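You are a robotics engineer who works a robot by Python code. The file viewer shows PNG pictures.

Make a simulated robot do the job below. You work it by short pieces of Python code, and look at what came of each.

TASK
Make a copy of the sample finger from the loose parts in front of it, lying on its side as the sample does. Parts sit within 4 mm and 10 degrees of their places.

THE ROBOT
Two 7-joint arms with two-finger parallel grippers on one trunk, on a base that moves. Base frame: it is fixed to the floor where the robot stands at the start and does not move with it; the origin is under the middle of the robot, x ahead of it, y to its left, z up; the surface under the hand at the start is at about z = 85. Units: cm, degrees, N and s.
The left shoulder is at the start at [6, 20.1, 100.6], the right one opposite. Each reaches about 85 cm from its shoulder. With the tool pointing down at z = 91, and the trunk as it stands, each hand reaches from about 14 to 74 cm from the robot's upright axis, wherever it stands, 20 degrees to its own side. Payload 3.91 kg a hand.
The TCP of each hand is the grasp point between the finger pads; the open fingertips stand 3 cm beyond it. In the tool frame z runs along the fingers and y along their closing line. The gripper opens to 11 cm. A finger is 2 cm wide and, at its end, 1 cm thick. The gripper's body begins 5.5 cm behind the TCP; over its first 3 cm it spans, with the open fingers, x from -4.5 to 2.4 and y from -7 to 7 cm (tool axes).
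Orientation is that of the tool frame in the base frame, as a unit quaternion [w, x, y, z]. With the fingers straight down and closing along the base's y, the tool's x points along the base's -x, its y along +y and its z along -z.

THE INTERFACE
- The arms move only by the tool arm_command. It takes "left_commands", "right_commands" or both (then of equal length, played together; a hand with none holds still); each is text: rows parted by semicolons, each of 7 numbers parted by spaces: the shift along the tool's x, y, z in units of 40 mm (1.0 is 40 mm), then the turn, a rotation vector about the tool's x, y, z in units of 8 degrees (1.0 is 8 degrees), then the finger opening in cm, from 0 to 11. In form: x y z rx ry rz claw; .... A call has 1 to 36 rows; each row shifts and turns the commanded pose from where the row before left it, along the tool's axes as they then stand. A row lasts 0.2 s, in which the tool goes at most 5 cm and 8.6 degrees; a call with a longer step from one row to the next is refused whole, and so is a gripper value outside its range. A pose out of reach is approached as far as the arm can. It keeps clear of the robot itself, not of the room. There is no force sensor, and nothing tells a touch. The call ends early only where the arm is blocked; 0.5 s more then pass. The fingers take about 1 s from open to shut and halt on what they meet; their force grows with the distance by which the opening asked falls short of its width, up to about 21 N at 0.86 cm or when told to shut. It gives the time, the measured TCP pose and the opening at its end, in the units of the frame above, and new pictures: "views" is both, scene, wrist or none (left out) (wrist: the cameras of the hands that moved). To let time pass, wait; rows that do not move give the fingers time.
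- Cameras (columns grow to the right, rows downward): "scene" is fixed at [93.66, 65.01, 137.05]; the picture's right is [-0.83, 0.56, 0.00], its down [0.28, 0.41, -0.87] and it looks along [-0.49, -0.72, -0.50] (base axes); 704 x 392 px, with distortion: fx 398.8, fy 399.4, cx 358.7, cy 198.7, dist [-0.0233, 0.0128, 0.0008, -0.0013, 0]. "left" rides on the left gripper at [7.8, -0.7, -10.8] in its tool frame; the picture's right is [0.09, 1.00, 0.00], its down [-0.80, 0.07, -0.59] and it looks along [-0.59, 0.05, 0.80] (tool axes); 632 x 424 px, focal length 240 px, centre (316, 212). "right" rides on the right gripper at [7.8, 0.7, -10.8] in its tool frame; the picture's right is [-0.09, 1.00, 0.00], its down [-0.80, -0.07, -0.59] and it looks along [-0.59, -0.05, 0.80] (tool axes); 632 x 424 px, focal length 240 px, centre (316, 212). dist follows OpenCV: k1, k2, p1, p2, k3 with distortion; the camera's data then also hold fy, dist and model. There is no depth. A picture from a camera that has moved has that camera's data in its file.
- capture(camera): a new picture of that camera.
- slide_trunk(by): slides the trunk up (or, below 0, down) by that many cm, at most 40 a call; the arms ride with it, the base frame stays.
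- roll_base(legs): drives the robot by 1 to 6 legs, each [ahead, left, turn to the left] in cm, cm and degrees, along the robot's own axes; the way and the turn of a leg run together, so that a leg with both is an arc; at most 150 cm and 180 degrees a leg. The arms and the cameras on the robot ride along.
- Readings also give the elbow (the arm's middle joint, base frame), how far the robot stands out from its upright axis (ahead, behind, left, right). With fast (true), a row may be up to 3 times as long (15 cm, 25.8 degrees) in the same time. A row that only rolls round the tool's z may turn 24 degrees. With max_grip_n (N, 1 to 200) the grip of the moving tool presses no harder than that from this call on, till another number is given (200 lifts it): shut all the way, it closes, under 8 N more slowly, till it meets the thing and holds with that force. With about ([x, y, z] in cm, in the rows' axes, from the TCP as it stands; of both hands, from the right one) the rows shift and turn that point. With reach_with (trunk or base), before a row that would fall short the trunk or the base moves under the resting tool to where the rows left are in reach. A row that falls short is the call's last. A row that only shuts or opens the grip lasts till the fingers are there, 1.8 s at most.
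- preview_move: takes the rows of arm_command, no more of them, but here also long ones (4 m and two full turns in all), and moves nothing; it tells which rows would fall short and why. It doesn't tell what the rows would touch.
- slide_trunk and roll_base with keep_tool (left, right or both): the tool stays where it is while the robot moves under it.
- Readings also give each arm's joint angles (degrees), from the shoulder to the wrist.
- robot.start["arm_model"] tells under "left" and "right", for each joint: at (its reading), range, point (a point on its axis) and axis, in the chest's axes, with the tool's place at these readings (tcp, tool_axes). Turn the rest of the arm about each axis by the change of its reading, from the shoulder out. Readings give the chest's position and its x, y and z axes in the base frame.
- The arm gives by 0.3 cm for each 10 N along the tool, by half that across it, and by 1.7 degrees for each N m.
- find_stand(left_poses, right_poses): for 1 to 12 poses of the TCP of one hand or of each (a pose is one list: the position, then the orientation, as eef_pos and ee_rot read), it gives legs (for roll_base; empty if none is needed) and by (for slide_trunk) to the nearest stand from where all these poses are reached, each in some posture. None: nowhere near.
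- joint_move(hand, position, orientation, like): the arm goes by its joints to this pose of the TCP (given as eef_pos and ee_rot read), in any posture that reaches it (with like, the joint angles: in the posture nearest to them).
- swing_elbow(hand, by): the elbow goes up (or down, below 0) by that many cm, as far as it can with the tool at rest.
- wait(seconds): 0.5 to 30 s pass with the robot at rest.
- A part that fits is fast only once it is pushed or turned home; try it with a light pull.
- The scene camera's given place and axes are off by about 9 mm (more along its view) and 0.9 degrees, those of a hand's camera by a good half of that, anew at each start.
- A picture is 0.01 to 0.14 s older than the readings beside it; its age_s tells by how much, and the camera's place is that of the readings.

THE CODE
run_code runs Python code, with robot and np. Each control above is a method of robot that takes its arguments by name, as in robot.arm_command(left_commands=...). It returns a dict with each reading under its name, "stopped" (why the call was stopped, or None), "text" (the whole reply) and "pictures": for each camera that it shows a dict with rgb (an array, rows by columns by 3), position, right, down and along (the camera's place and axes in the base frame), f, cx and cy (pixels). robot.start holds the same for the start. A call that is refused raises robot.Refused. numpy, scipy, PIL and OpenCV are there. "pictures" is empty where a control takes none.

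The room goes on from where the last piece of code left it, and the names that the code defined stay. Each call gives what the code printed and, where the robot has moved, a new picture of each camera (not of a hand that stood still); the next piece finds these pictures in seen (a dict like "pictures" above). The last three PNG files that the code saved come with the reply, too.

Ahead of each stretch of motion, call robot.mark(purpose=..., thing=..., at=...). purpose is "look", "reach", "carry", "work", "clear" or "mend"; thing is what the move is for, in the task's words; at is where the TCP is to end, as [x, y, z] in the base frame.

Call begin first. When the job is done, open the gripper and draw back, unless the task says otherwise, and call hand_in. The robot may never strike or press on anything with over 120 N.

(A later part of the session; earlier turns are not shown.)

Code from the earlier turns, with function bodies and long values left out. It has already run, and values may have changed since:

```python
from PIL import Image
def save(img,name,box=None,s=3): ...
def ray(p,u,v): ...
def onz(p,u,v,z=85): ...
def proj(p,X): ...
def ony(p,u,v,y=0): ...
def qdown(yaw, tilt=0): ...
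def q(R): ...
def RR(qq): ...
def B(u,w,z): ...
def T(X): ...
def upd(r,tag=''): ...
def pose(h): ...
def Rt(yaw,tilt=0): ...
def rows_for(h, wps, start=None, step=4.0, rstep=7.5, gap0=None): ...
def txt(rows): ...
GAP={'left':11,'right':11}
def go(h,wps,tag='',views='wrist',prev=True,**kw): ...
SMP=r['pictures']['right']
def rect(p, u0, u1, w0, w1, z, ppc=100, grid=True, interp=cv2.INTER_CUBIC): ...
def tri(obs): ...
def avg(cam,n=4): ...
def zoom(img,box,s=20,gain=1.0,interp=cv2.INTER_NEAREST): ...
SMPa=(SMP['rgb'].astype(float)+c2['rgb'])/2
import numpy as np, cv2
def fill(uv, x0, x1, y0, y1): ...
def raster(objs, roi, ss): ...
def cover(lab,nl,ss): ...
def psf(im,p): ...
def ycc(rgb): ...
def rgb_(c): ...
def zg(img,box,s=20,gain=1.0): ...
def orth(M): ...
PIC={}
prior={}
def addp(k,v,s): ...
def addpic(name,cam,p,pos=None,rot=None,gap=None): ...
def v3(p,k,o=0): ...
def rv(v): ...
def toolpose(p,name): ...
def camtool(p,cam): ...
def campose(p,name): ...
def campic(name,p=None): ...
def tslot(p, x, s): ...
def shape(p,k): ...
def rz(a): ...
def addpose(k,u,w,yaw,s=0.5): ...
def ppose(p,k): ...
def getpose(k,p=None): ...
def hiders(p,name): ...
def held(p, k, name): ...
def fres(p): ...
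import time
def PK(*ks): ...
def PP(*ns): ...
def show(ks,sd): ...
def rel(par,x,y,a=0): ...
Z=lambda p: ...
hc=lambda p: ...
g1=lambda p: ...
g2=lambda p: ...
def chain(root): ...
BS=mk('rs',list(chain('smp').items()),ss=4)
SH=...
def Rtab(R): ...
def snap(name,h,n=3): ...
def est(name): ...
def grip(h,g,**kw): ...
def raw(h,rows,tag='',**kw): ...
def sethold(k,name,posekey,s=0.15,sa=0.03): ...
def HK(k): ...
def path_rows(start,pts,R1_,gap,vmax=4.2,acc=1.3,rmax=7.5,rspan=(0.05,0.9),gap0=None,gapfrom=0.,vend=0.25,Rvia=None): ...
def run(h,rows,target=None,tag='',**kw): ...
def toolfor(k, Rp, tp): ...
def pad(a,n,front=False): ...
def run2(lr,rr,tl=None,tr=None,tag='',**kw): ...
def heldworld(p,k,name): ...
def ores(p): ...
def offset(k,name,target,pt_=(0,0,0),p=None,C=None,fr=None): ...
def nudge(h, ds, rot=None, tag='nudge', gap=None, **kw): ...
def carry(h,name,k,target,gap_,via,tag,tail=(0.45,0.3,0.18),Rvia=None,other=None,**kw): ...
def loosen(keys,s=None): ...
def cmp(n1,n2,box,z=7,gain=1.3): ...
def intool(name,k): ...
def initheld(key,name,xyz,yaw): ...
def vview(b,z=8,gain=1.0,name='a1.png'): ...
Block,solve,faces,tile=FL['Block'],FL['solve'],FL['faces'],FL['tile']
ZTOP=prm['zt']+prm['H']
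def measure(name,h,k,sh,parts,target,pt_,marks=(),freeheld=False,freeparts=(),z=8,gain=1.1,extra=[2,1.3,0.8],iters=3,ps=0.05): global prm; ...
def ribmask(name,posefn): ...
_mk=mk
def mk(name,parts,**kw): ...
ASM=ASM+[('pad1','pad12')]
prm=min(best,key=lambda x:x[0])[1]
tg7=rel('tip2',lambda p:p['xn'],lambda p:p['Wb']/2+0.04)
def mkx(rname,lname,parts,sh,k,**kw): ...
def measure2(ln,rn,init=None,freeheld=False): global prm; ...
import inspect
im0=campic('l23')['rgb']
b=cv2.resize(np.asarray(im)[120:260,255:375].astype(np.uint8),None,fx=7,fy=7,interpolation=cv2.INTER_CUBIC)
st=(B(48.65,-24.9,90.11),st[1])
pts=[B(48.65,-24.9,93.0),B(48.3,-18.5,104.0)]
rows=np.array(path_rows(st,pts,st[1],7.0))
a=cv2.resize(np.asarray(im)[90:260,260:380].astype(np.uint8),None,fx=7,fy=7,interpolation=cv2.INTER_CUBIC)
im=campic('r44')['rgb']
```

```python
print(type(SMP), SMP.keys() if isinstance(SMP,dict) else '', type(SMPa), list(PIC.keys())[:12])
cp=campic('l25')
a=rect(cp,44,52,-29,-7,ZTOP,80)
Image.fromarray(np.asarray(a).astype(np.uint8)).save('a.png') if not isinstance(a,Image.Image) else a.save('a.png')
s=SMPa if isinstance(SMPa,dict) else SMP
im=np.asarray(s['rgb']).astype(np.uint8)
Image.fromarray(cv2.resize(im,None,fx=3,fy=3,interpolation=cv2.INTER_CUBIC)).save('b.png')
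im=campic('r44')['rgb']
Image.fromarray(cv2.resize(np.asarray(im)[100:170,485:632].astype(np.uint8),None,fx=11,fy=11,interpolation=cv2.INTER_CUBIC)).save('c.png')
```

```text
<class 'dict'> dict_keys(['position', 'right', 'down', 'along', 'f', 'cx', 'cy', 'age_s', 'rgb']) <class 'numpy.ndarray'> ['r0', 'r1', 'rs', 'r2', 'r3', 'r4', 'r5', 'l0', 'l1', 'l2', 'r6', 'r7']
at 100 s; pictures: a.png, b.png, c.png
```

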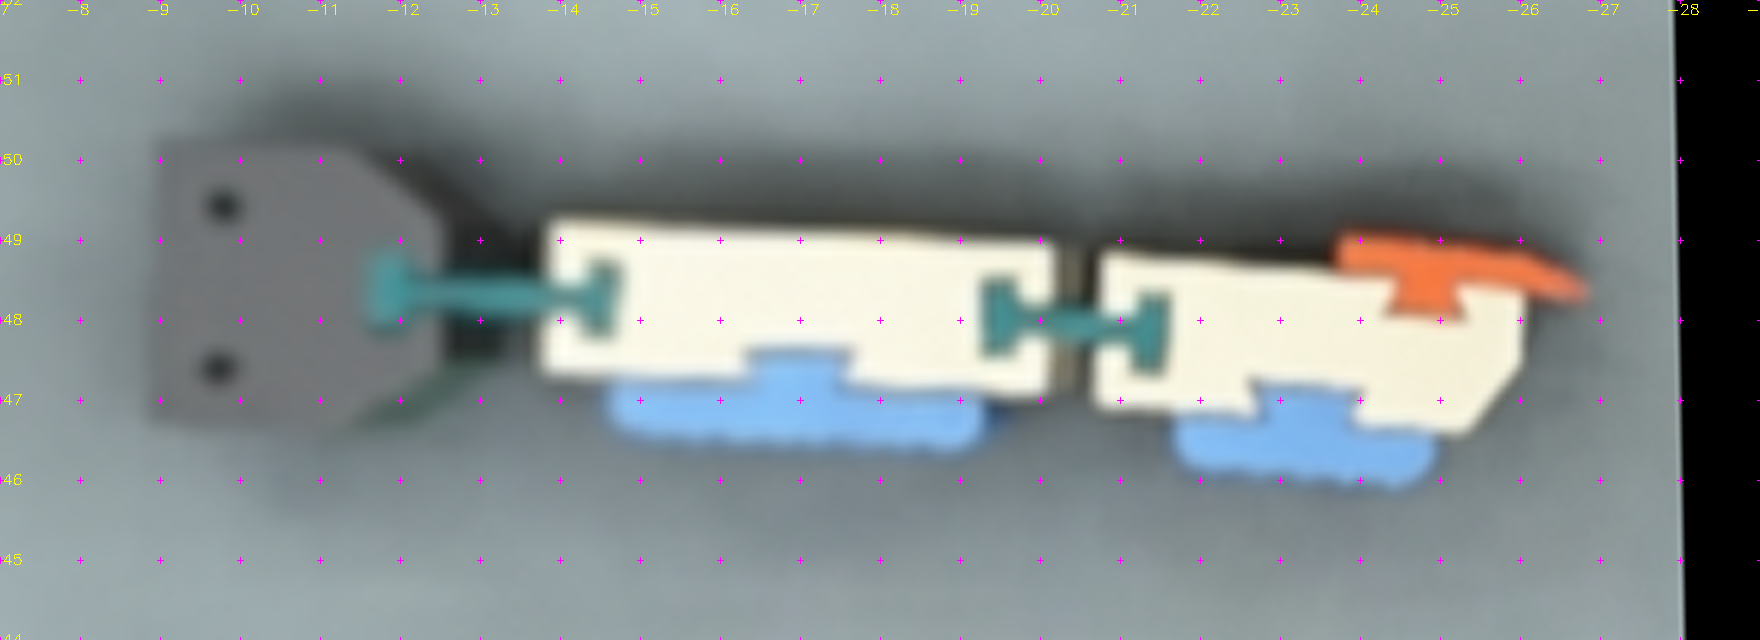

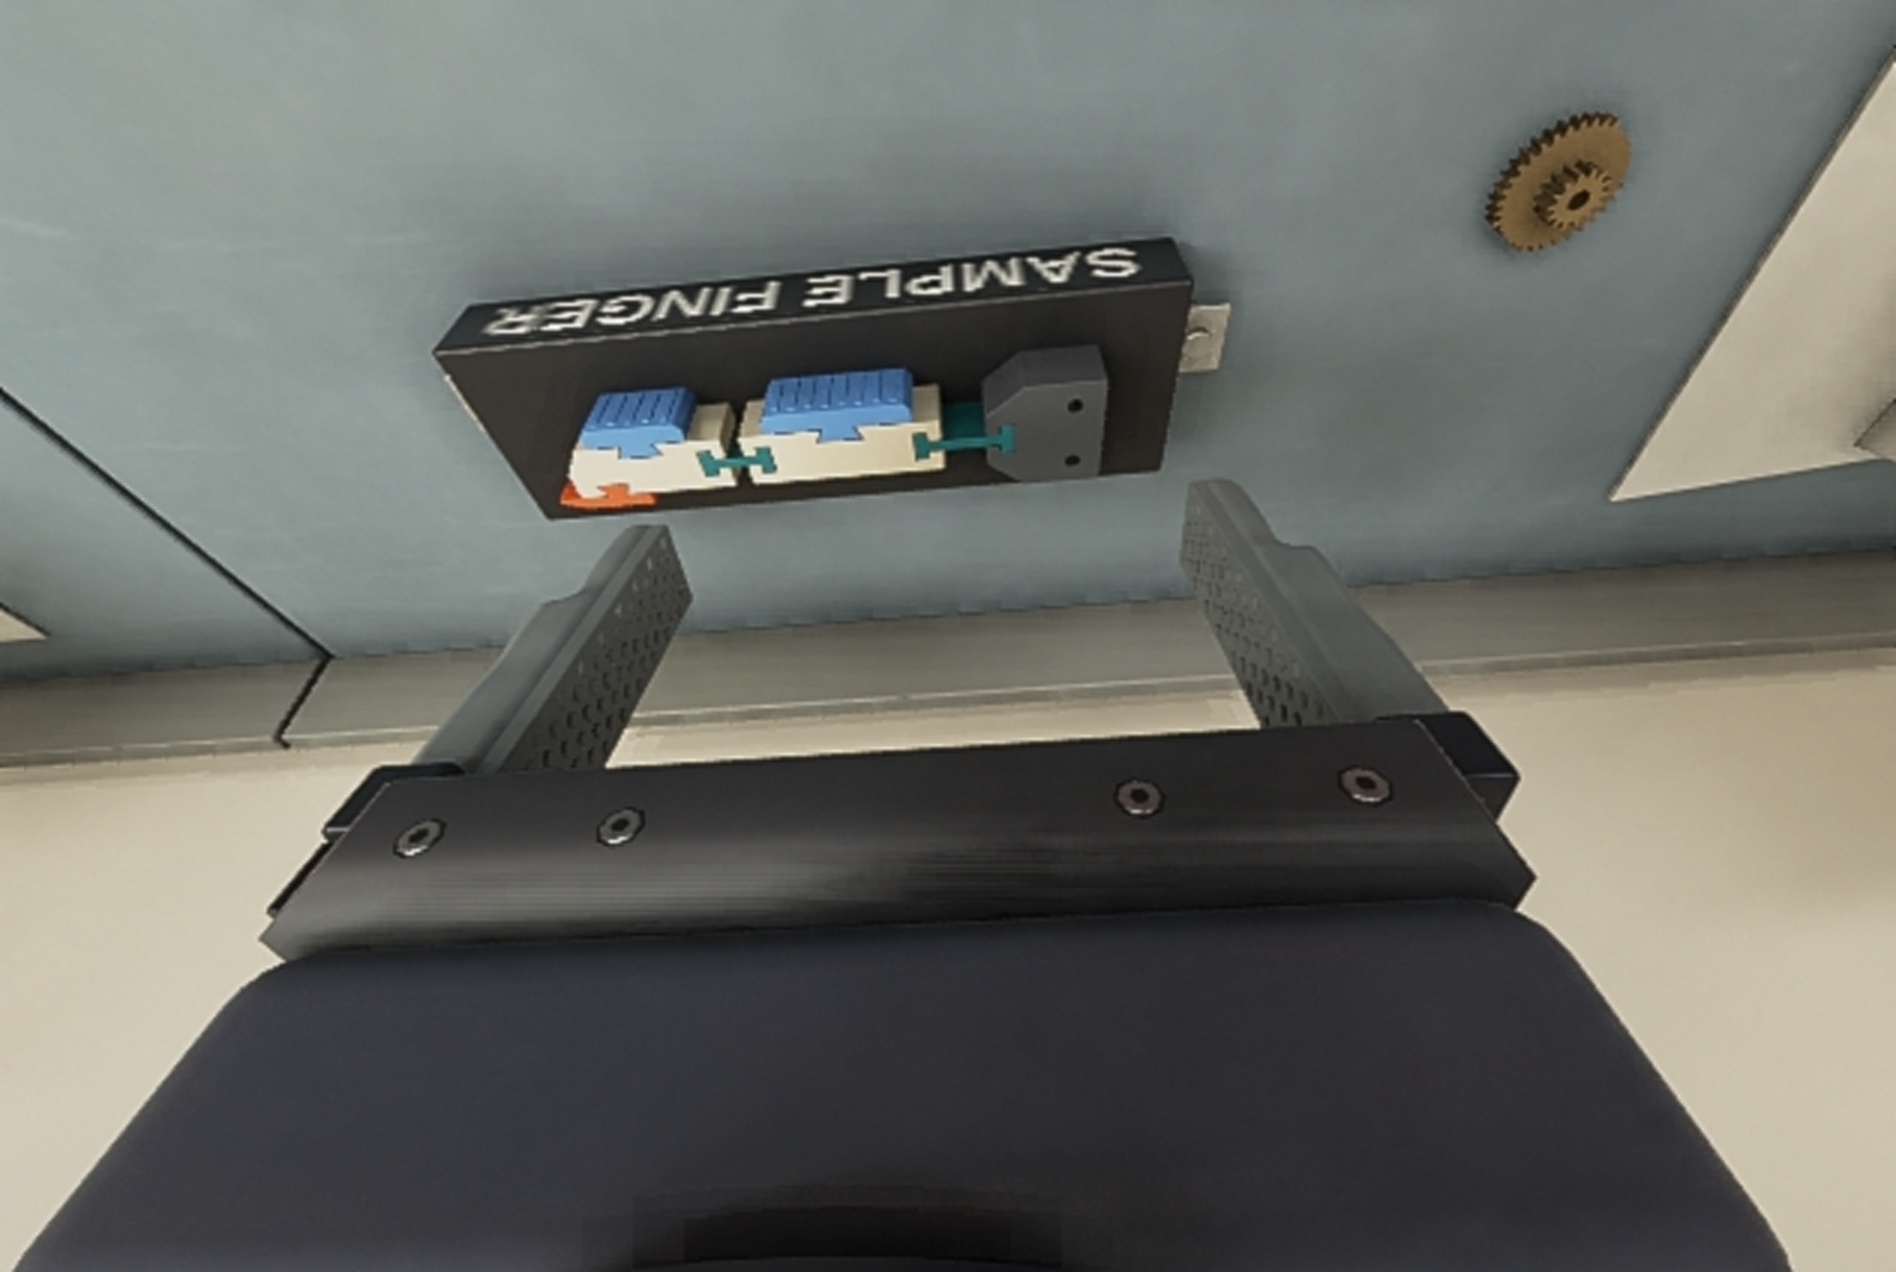

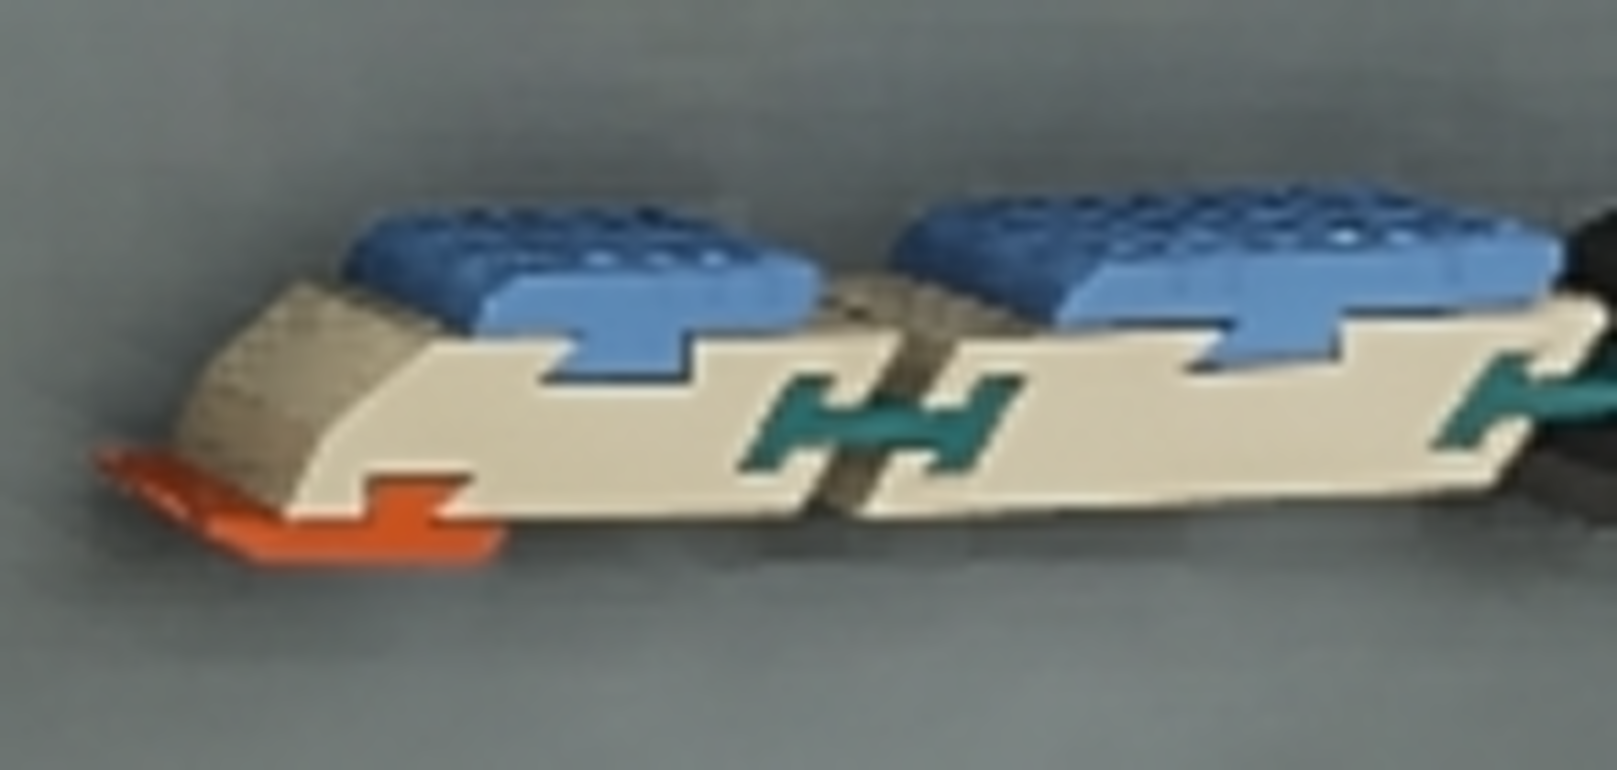

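```python
print(ASM)
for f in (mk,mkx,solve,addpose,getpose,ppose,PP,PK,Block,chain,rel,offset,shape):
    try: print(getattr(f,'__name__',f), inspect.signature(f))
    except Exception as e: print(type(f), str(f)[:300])
for a in ASM:
    try:
        print(a, a if isinstance(a,str) else '', )
    except Exception as e: print(e)
for nme in ['base1','link12','long2','link22','tip2','pad22','pad12']:
    print(nme,{k:round(float(v),3) for k,v in prm.items() if k.startswith(nme+'_')})
import dis
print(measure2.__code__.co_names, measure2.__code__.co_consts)
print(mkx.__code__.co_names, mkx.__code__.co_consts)
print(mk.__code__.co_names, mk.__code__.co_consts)
```

```text
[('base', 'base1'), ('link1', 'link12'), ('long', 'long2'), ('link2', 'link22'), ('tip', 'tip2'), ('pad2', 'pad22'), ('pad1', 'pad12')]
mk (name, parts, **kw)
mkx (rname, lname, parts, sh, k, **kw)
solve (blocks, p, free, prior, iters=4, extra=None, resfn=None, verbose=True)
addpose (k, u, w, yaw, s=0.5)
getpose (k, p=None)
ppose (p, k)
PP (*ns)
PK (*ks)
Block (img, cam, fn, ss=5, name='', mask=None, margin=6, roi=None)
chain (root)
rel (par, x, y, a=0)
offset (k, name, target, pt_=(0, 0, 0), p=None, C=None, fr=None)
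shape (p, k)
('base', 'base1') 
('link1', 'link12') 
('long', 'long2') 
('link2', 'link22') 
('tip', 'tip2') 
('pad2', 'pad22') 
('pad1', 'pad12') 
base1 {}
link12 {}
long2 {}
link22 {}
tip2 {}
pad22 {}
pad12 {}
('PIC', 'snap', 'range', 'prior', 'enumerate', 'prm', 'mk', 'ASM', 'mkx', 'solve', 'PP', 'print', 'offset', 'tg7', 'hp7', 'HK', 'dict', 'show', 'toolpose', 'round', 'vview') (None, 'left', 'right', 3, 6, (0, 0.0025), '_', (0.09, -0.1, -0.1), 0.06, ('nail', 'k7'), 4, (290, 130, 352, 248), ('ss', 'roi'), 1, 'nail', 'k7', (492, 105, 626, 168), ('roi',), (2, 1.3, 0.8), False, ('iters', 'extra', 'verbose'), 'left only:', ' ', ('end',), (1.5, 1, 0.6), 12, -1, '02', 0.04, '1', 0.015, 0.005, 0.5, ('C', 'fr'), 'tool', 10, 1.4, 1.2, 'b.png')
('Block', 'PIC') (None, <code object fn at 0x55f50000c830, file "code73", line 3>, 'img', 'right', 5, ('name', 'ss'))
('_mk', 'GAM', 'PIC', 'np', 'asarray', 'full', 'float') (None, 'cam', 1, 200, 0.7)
at 100 s; pictures: none, as the robot has not moved
```

```python
print([k for k in prm if any(k.startswith(x) for x in ['base1','link12','long2','link22','tip2','pad22','pad12'])])
for sh,k in ASM:
    print(k,[round(float(prm[x]),3) for x in PK(k)], PK(k))
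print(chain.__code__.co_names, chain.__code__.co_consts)
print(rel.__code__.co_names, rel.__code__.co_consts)
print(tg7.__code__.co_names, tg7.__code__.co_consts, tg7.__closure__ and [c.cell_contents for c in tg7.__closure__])
print(SH, [ (k,round(float(prm[k]),3)) for k in SH] if isinstance(SH,list) else '')
print(PP('l25'))
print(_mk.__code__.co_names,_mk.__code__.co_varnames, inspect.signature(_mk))
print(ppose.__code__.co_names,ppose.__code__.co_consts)
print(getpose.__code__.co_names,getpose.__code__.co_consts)
print(BS)
```

```text
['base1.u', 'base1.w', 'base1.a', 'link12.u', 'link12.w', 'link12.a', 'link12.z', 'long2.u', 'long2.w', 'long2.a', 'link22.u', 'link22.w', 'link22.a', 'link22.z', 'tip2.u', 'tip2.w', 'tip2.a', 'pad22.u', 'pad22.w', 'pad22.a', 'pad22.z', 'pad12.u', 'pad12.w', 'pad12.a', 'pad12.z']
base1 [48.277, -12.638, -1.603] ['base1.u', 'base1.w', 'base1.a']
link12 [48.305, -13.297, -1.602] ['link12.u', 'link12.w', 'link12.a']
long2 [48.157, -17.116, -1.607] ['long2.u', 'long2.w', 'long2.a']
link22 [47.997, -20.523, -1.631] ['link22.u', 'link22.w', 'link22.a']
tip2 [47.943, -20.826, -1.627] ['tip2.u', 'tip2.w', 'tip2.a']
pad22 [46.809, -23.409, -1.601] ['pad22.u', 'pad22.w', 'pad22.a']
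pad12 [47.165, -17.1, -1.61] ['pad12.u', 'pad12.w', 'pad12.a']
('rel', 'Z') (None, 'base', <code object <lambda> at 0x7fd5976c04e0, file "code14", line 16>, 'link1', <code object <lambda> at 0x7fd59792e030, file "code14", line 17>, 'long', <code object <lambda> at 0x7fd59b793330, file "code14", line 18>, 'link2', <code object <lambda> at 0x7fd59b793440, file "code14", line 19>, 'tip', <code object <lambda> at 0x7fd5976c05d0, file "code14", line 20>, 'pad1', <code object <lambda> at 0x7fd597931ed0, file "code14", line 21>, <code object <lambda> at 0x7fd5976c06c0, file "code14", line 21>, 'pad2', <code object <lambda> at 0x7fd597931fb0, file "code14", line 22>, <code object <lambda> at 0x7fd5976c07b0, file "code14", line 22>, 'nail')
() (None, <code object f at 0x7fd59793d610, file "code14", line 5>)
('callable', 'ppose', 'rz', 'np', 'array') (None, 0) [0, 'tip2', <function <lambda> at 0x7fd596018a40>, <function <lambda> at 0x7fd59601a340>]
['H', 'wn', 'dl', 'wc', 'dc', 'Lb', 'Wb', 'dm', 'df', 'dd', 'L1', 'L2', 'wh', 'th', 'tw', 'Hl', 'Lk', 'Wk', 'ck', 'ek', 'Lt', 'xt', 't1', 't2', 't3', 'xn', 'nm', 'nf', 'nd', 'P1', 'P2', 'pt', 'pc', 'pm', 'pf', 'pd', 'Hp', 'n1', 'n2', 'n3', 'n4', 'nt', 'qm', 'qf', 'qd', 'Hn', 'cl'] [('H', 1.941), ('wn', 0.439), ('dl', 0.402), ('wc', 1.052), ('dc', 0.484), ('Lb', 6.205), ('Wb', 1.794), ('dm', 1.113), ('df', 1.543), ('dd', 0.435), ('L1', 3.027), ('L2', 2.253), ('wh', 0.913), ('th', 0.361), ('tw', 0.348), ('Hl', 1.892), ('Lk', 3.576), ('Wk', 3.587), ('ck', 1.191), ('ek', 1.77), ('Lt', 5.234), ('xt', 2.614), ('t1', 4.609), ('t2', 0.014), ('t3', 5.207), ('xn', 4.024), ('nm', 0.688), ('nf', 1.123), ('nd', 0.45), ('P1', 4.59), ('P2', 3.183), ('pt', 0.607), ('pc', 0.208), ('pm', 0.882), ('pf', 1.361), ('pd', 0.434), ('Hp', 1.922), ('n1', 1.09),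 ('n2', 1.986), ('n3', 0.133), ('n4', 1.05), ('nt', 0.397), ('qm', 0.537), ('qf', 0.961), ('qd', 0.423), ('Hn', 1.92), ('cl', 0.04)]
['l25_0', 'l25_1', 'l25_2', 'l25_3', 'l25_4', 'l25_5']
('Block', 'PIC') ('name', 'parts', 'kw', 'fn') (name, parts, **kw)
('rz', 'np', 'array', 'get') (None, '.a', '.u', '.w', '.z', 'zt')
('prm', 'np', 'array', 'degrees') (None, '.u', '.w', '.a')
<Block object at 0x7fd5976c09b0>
at 100 s; pictures: none, as the robot has not moved
```

```python
prm_bak=dict(prm); prior_bak=dict(prior)
Rn,tn=tg7(prm); print(T(tn) if abs(tn[0])<45 else tn, Rn)
import copy
FIN=[]
for sh,k in ASM:
    kk=sh+'F'
    for s_ in ('.u','.w','.a'):
        prm[kk+s_]=prm[k+s_]; prior[kk+s_]=(prm[k+s_],0.3 if s_!='.a' else 0.1)
    FIN.append((sh,kk))
print(ppose(prm,'tip2'))
print(prior['l25_0'],prior['l25_3'],prior['tip2.u'],prior['tip2.a'])
```

```text
[ 48.65139001 -24.89655567  84.90984919] [[-0.0565099   0.99840204  0.        ]
 [-0.99840204 -0.0565099   0.        ]
 [ 0.          0.          1.        ]]
(array([[-0.0565099 ,  0.99840204,  0.        ],
       [-0.99840204, -0.0565099 ,  0.        ],
       [ 0.        ,  0.        ,  1.        ]]), array([ 47.94339517, -20.82594543,  84.90984919]))
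(0.0, 0.04) (0.0, 0.0012) (np.float64(47.95975120858471), 0.5) (np.float64(-1.6280463707904727), 0.15)
at 100 s; pictures: none, as the robot has not moved
```

```python
for s_,v_ in zip(('.u','.w','.a'),(tn[0],tn[1],prm['tip2.a'])):
    prm['nailF'+s_]=float(v_); prior['nailF'+s_]=(float(v_),0.3 if s_!='.a' else 0.1)
FIN.append(('nail','nailF'))
for i in range(3): prior['l25_%d'%i]=(0.0,0.3); prior['r44_%d'%i]=(0.0,0.15)
for i in range(3,6): prior['l25_%d'%i]=(0.0,0.004); prior['r44_%d'%i]=(0.0,0.004)
for i in range(6): prm['r44_%d'%i]=prm['r42_%d'%i]
bl=mk('l25',FIN,ss=4,roi=(285,8,350,198))
br=mk('r44',[x for x in FIN if x[0] not in('base',)],ss=4,roi=(488,110,626,158))
t0=time.time()
for ex in (3,2,1.2):
    try:
        out=solve([bl,br],prm,PP('l25','r44'),prior,iters=2,extra=ex,verbose=False)
    except Exception as e:
        import traceback; traceback.print_exc(); break
print(type(out), time.time()-t0)
print([round(prm[k],3) for k in PP('l25','r44')])
vview(bl,8,1.0,'a1.png'); vview(br,10,1.0,'b.png')
```

```text
Traceback (most recent call last):
  File "code88", line 12, in <module>
    out=solve([bl,br],prm,PP('l25','r44'),prior,iters=2,extra=ex,verbose=False)
  File "<string>", line 168, in solve
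TypeError: object of type 'int' has no len()
Traceback (most recent call last):
  File "code88", line 15, in <module>
    print(type(out), time.time()-t0)
               ^^^
NameError: name 'out' is not defined
at 100 s; pictures: none, as the robot has not moved
```

```python
t0=time.time()
out=solve([bl,br],prm,PP('l25','r44'),prior,iters=4,extra=(3,2,1.3,0.8),verbose=False)
print(type(out), len(out), [type(x) for x in out] if isinstance(out,tuple) else '', time.time()-t0)
print([round(prm[k],3) for k in PP('l25','r44')])
fr_=PP('l25','r44')+PK(*[k for _,k in FIN])
out=solve([bl,br],prm,fr_,prior,iters=4,extra=(1.5,1.0,0.6),verbose=False)
print([round(prm[k],3) for k in PP('l25','r44')], time.time()-t0)
for sh,k in FIN: print(k, round(prm[k+'.u'],3), round(prm[k+'.w'],3), round(np.degrees(prm[k+'.a']),2))
vview(bl,7,1.0,'a1.png'); vview(br,10,1.0,'b.png')
```

```text
<class 'tuple'> 3 [<class 'dict'>, <class 'dict'>, <class 'numpy.ndarray'>] 8.990931987762451
[0.0, 0.0, 0.0, 0.0, 0.0, 0.0, np.float64(0.088), np.float64(-0.053), np.float64(0.005), np.float64(-0.003), np.float64(-0.005), np.float64(0.002)]
[0.0, 0.0, 0.0, 0.0, 0.0, 0.0, np.float64(0.088), np.float64(-0.053), np.float64(0.005), np.float64(-0.003), np.float64(-0.005), np.float64(0.002)] 25.72320032119751
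baseF 48.277 -12.638 -91.86
link1F 48.305 -13.297 -91.8
longF 48.157 -17.116 -92.06
link2F 47.997 -20.523 -93.45
tipF 47.943 -20.826 -93.24
pad2F 46.809 -23.409 -91.74
pad1F 47.165 -17.1 -92.27
nailF 48.651 -24.897 -93.24
at 100 s; pictures: a1.png, b.png
```

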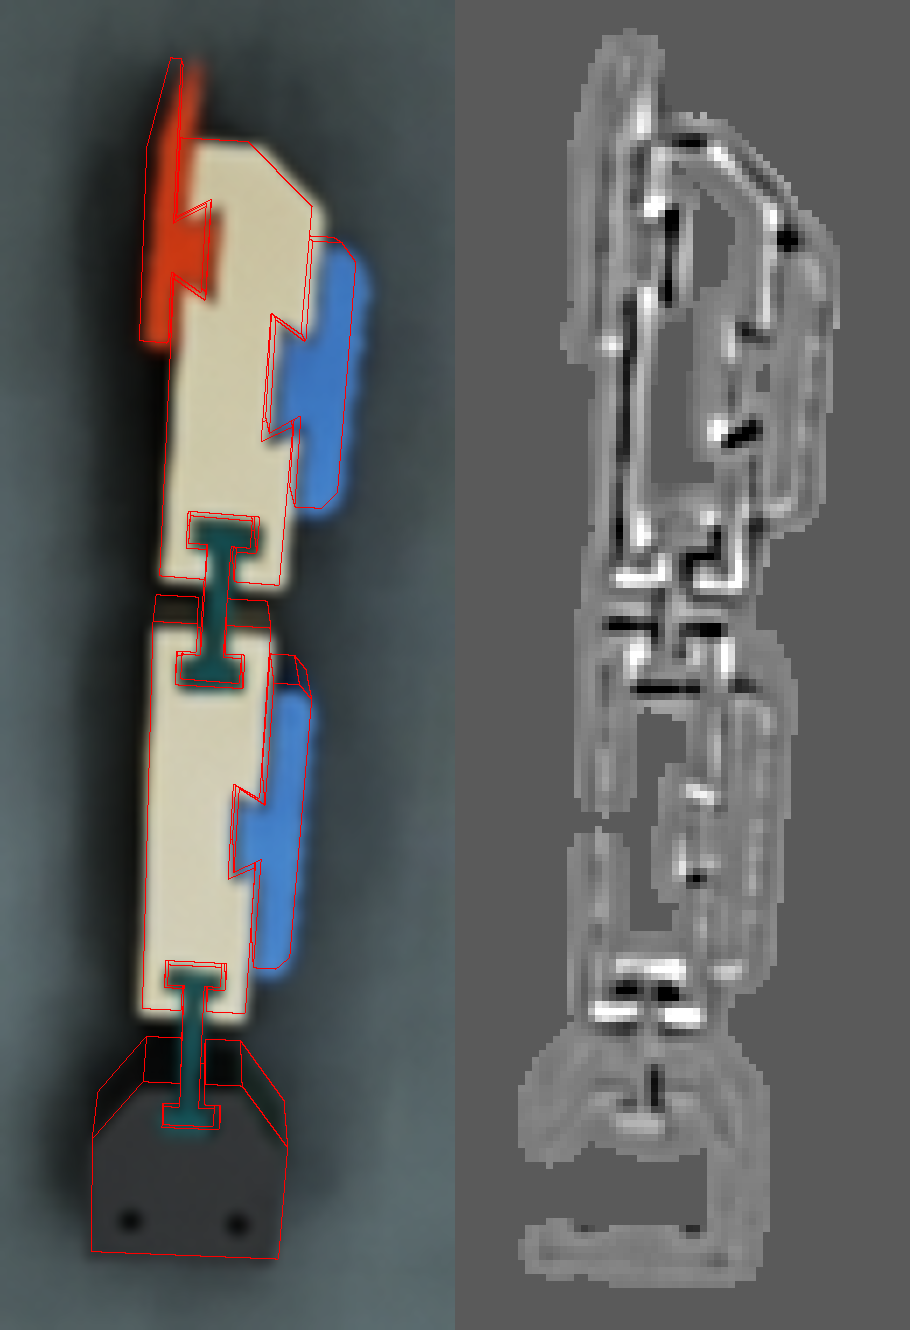

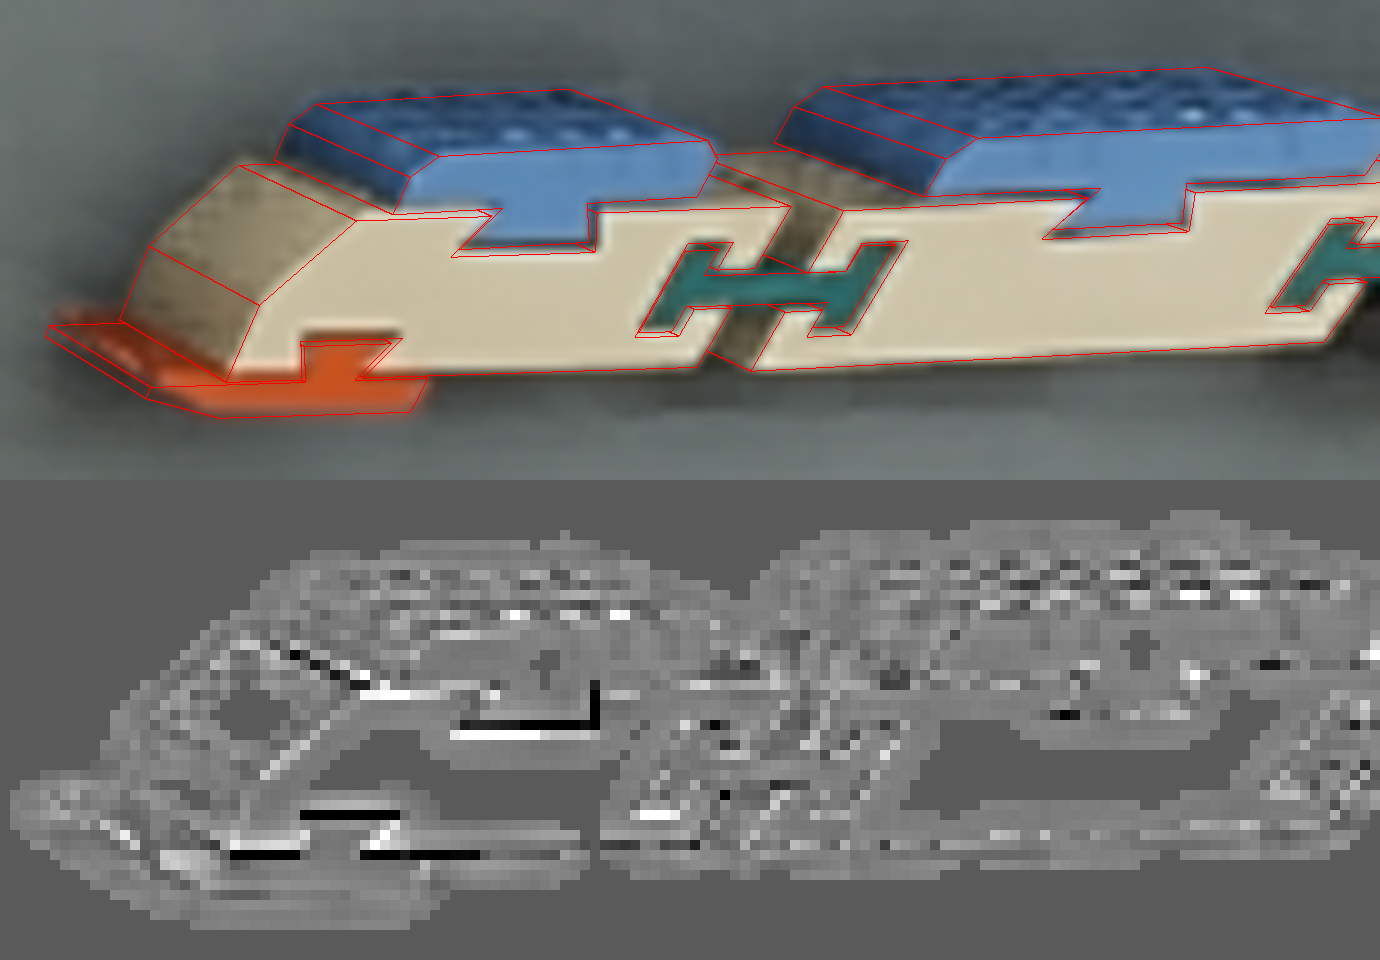

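```python
prm.update(out[0])
out=solve([bl,br],prm,fr_,prior,iters=4,extra=(1.3,1.0,0.6),verbose=False); prm.update(out[0]); sd=out[1]
print([round(float(prm[k]),3) for k in PP('l25','r44')])
for sh,k in FIN: print(k, round(prm[k+'.u'],3), round(prm[k+'.w'],3), round(np.degrees(prm[k+'.a']),2), 'sd',round(sd[k+'.u'],3),round(np.degrees(sd[k+'.a']),2))
ch=chain('baseF'); print(type(ch), ch if not isinstance(ch,list) else [(c[0],) for c in ch])
vview(bl,7,1.0,'a1.png'); vview(br,10,1.0,'b.png')
```

```text
[-0.008, 0.044, -0.288, 0.001, -0.002, 0.005, 0.101, 0.061, -0.047, -0.001, -0.002, 0.001]
baseF 48.294 -12.575 -92.49 sd 0.023 0.75
link1F 48.316 -13.189 -91.9 sd 0.01 0.51
longF 48.167 -17.025 -92.24 sd 0.005 0.03
link2F 47.962 -20.417 -95.91 sd 0.009 0.49
tipF 47.929 -20.73 -94.46 sd 0.005 0.03
pad2F 46.765 -23.299 -93.29 sd 0.006 0.17
pad1F 47.171 -16.996 -92.19 sd 0.006 0.11
nailF 48.582 -24.777 -96.09 sd 0.007 0.16
<class 'dict'> {'base': <function rel.<locals>.f at 0x7fd59629af20>, 'link1': <function rel.<locals>.f at 0x7fd59629a980>, 'long': <function rel.<locals>.f at 0x7fd59629b4c0>, 'link2': <function rel.<locals>.f at 0x7fd59629bec0>, 'tip': <function rel.<locals>.f at 0x7fd59629b880>, 'pad1': <function rel.<locals>.f at 0x7fd59629b600>, 'pad2': <function rel.<locals>.f at 0x7fd59629b560>, 'nail': <function rel.<locals>.f at 0x7fd59629b9c0>}
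at 100 s; pictures: a1.png, b.png
```

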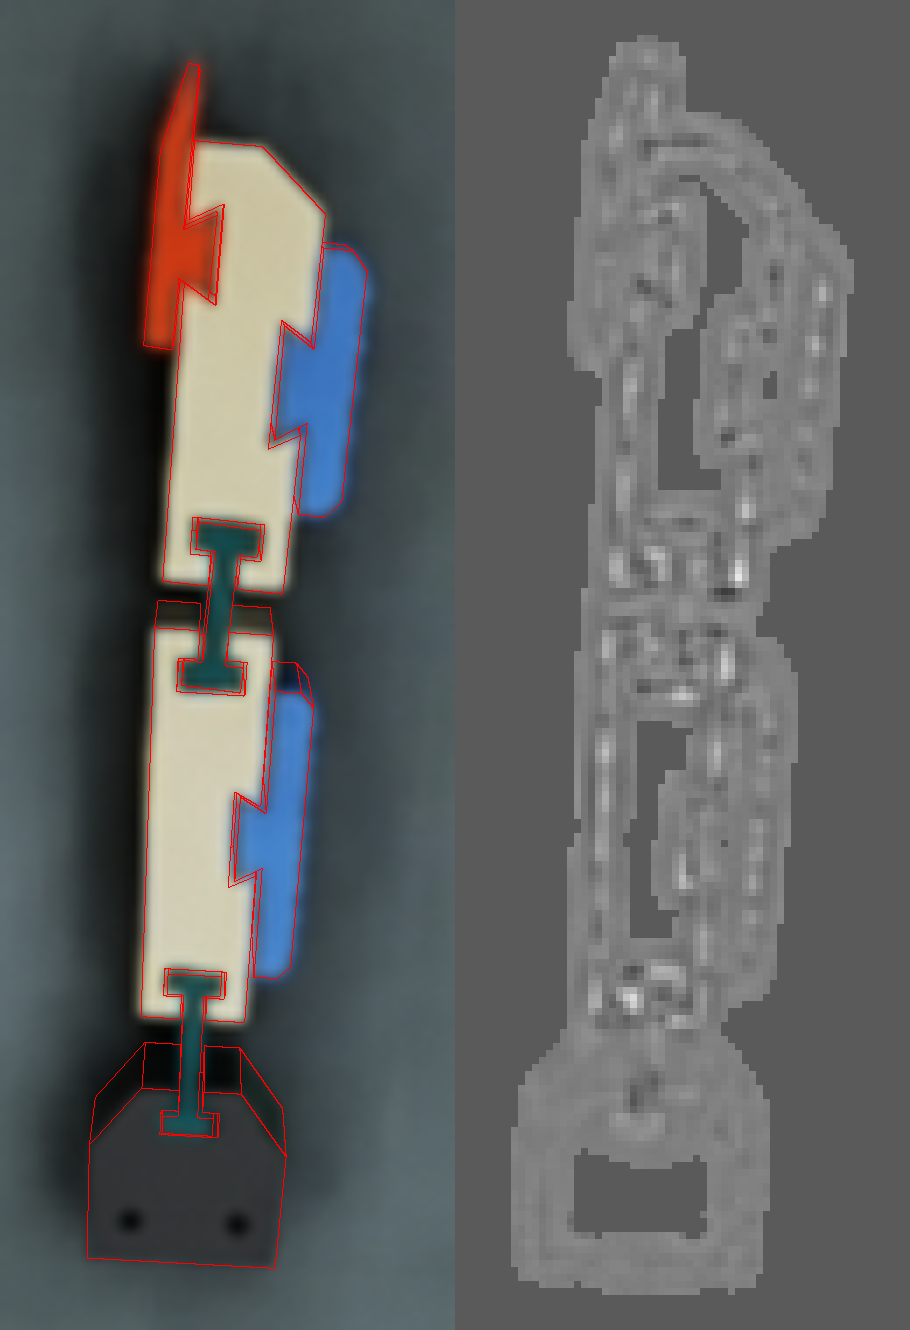

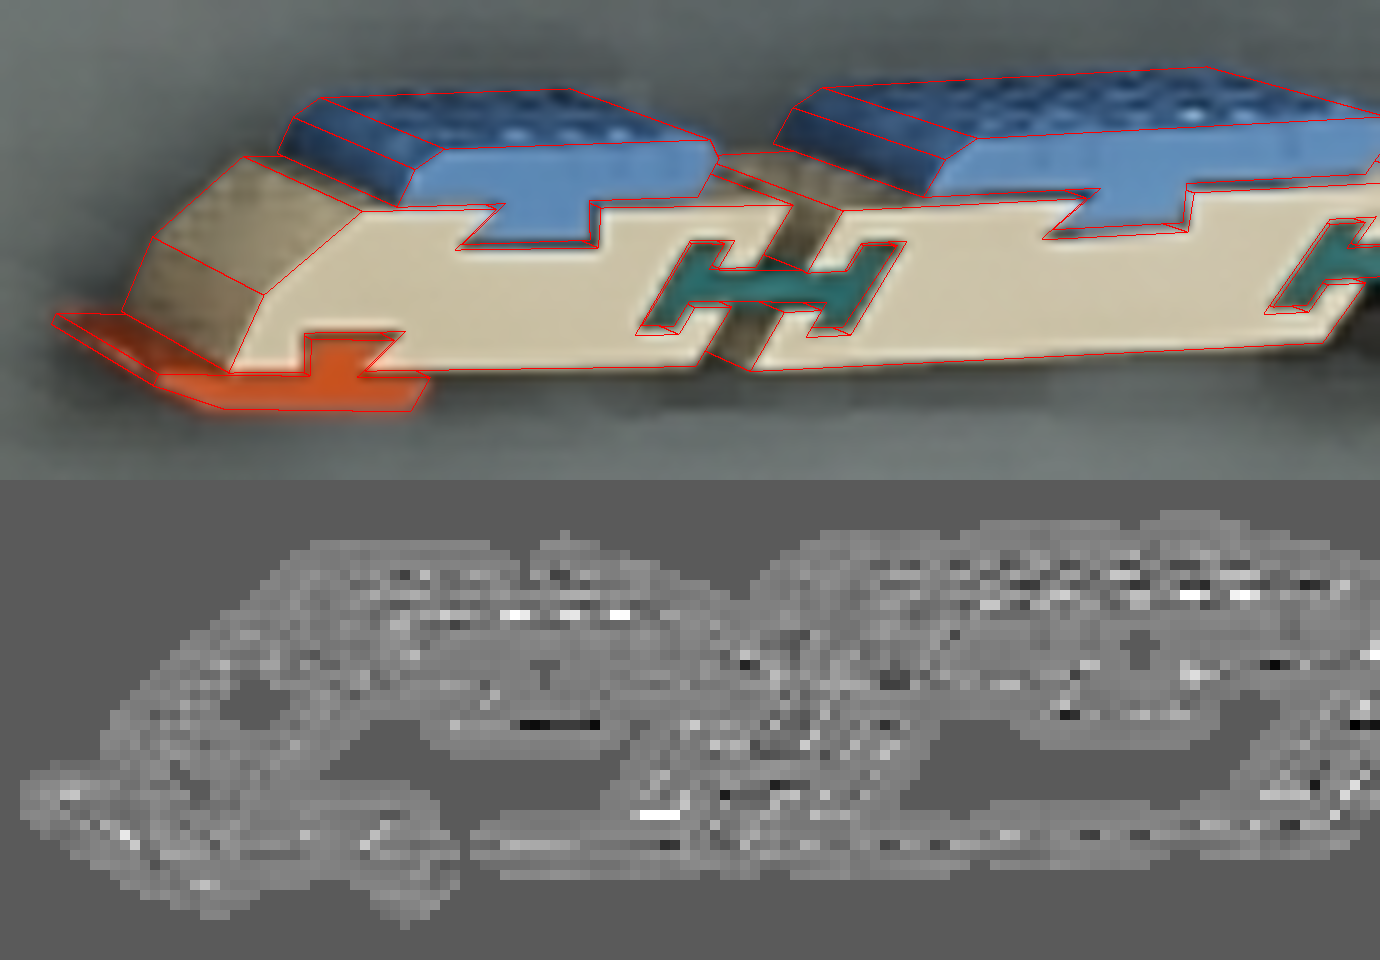

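Request:
hand_in()

```text
Handed in.
```

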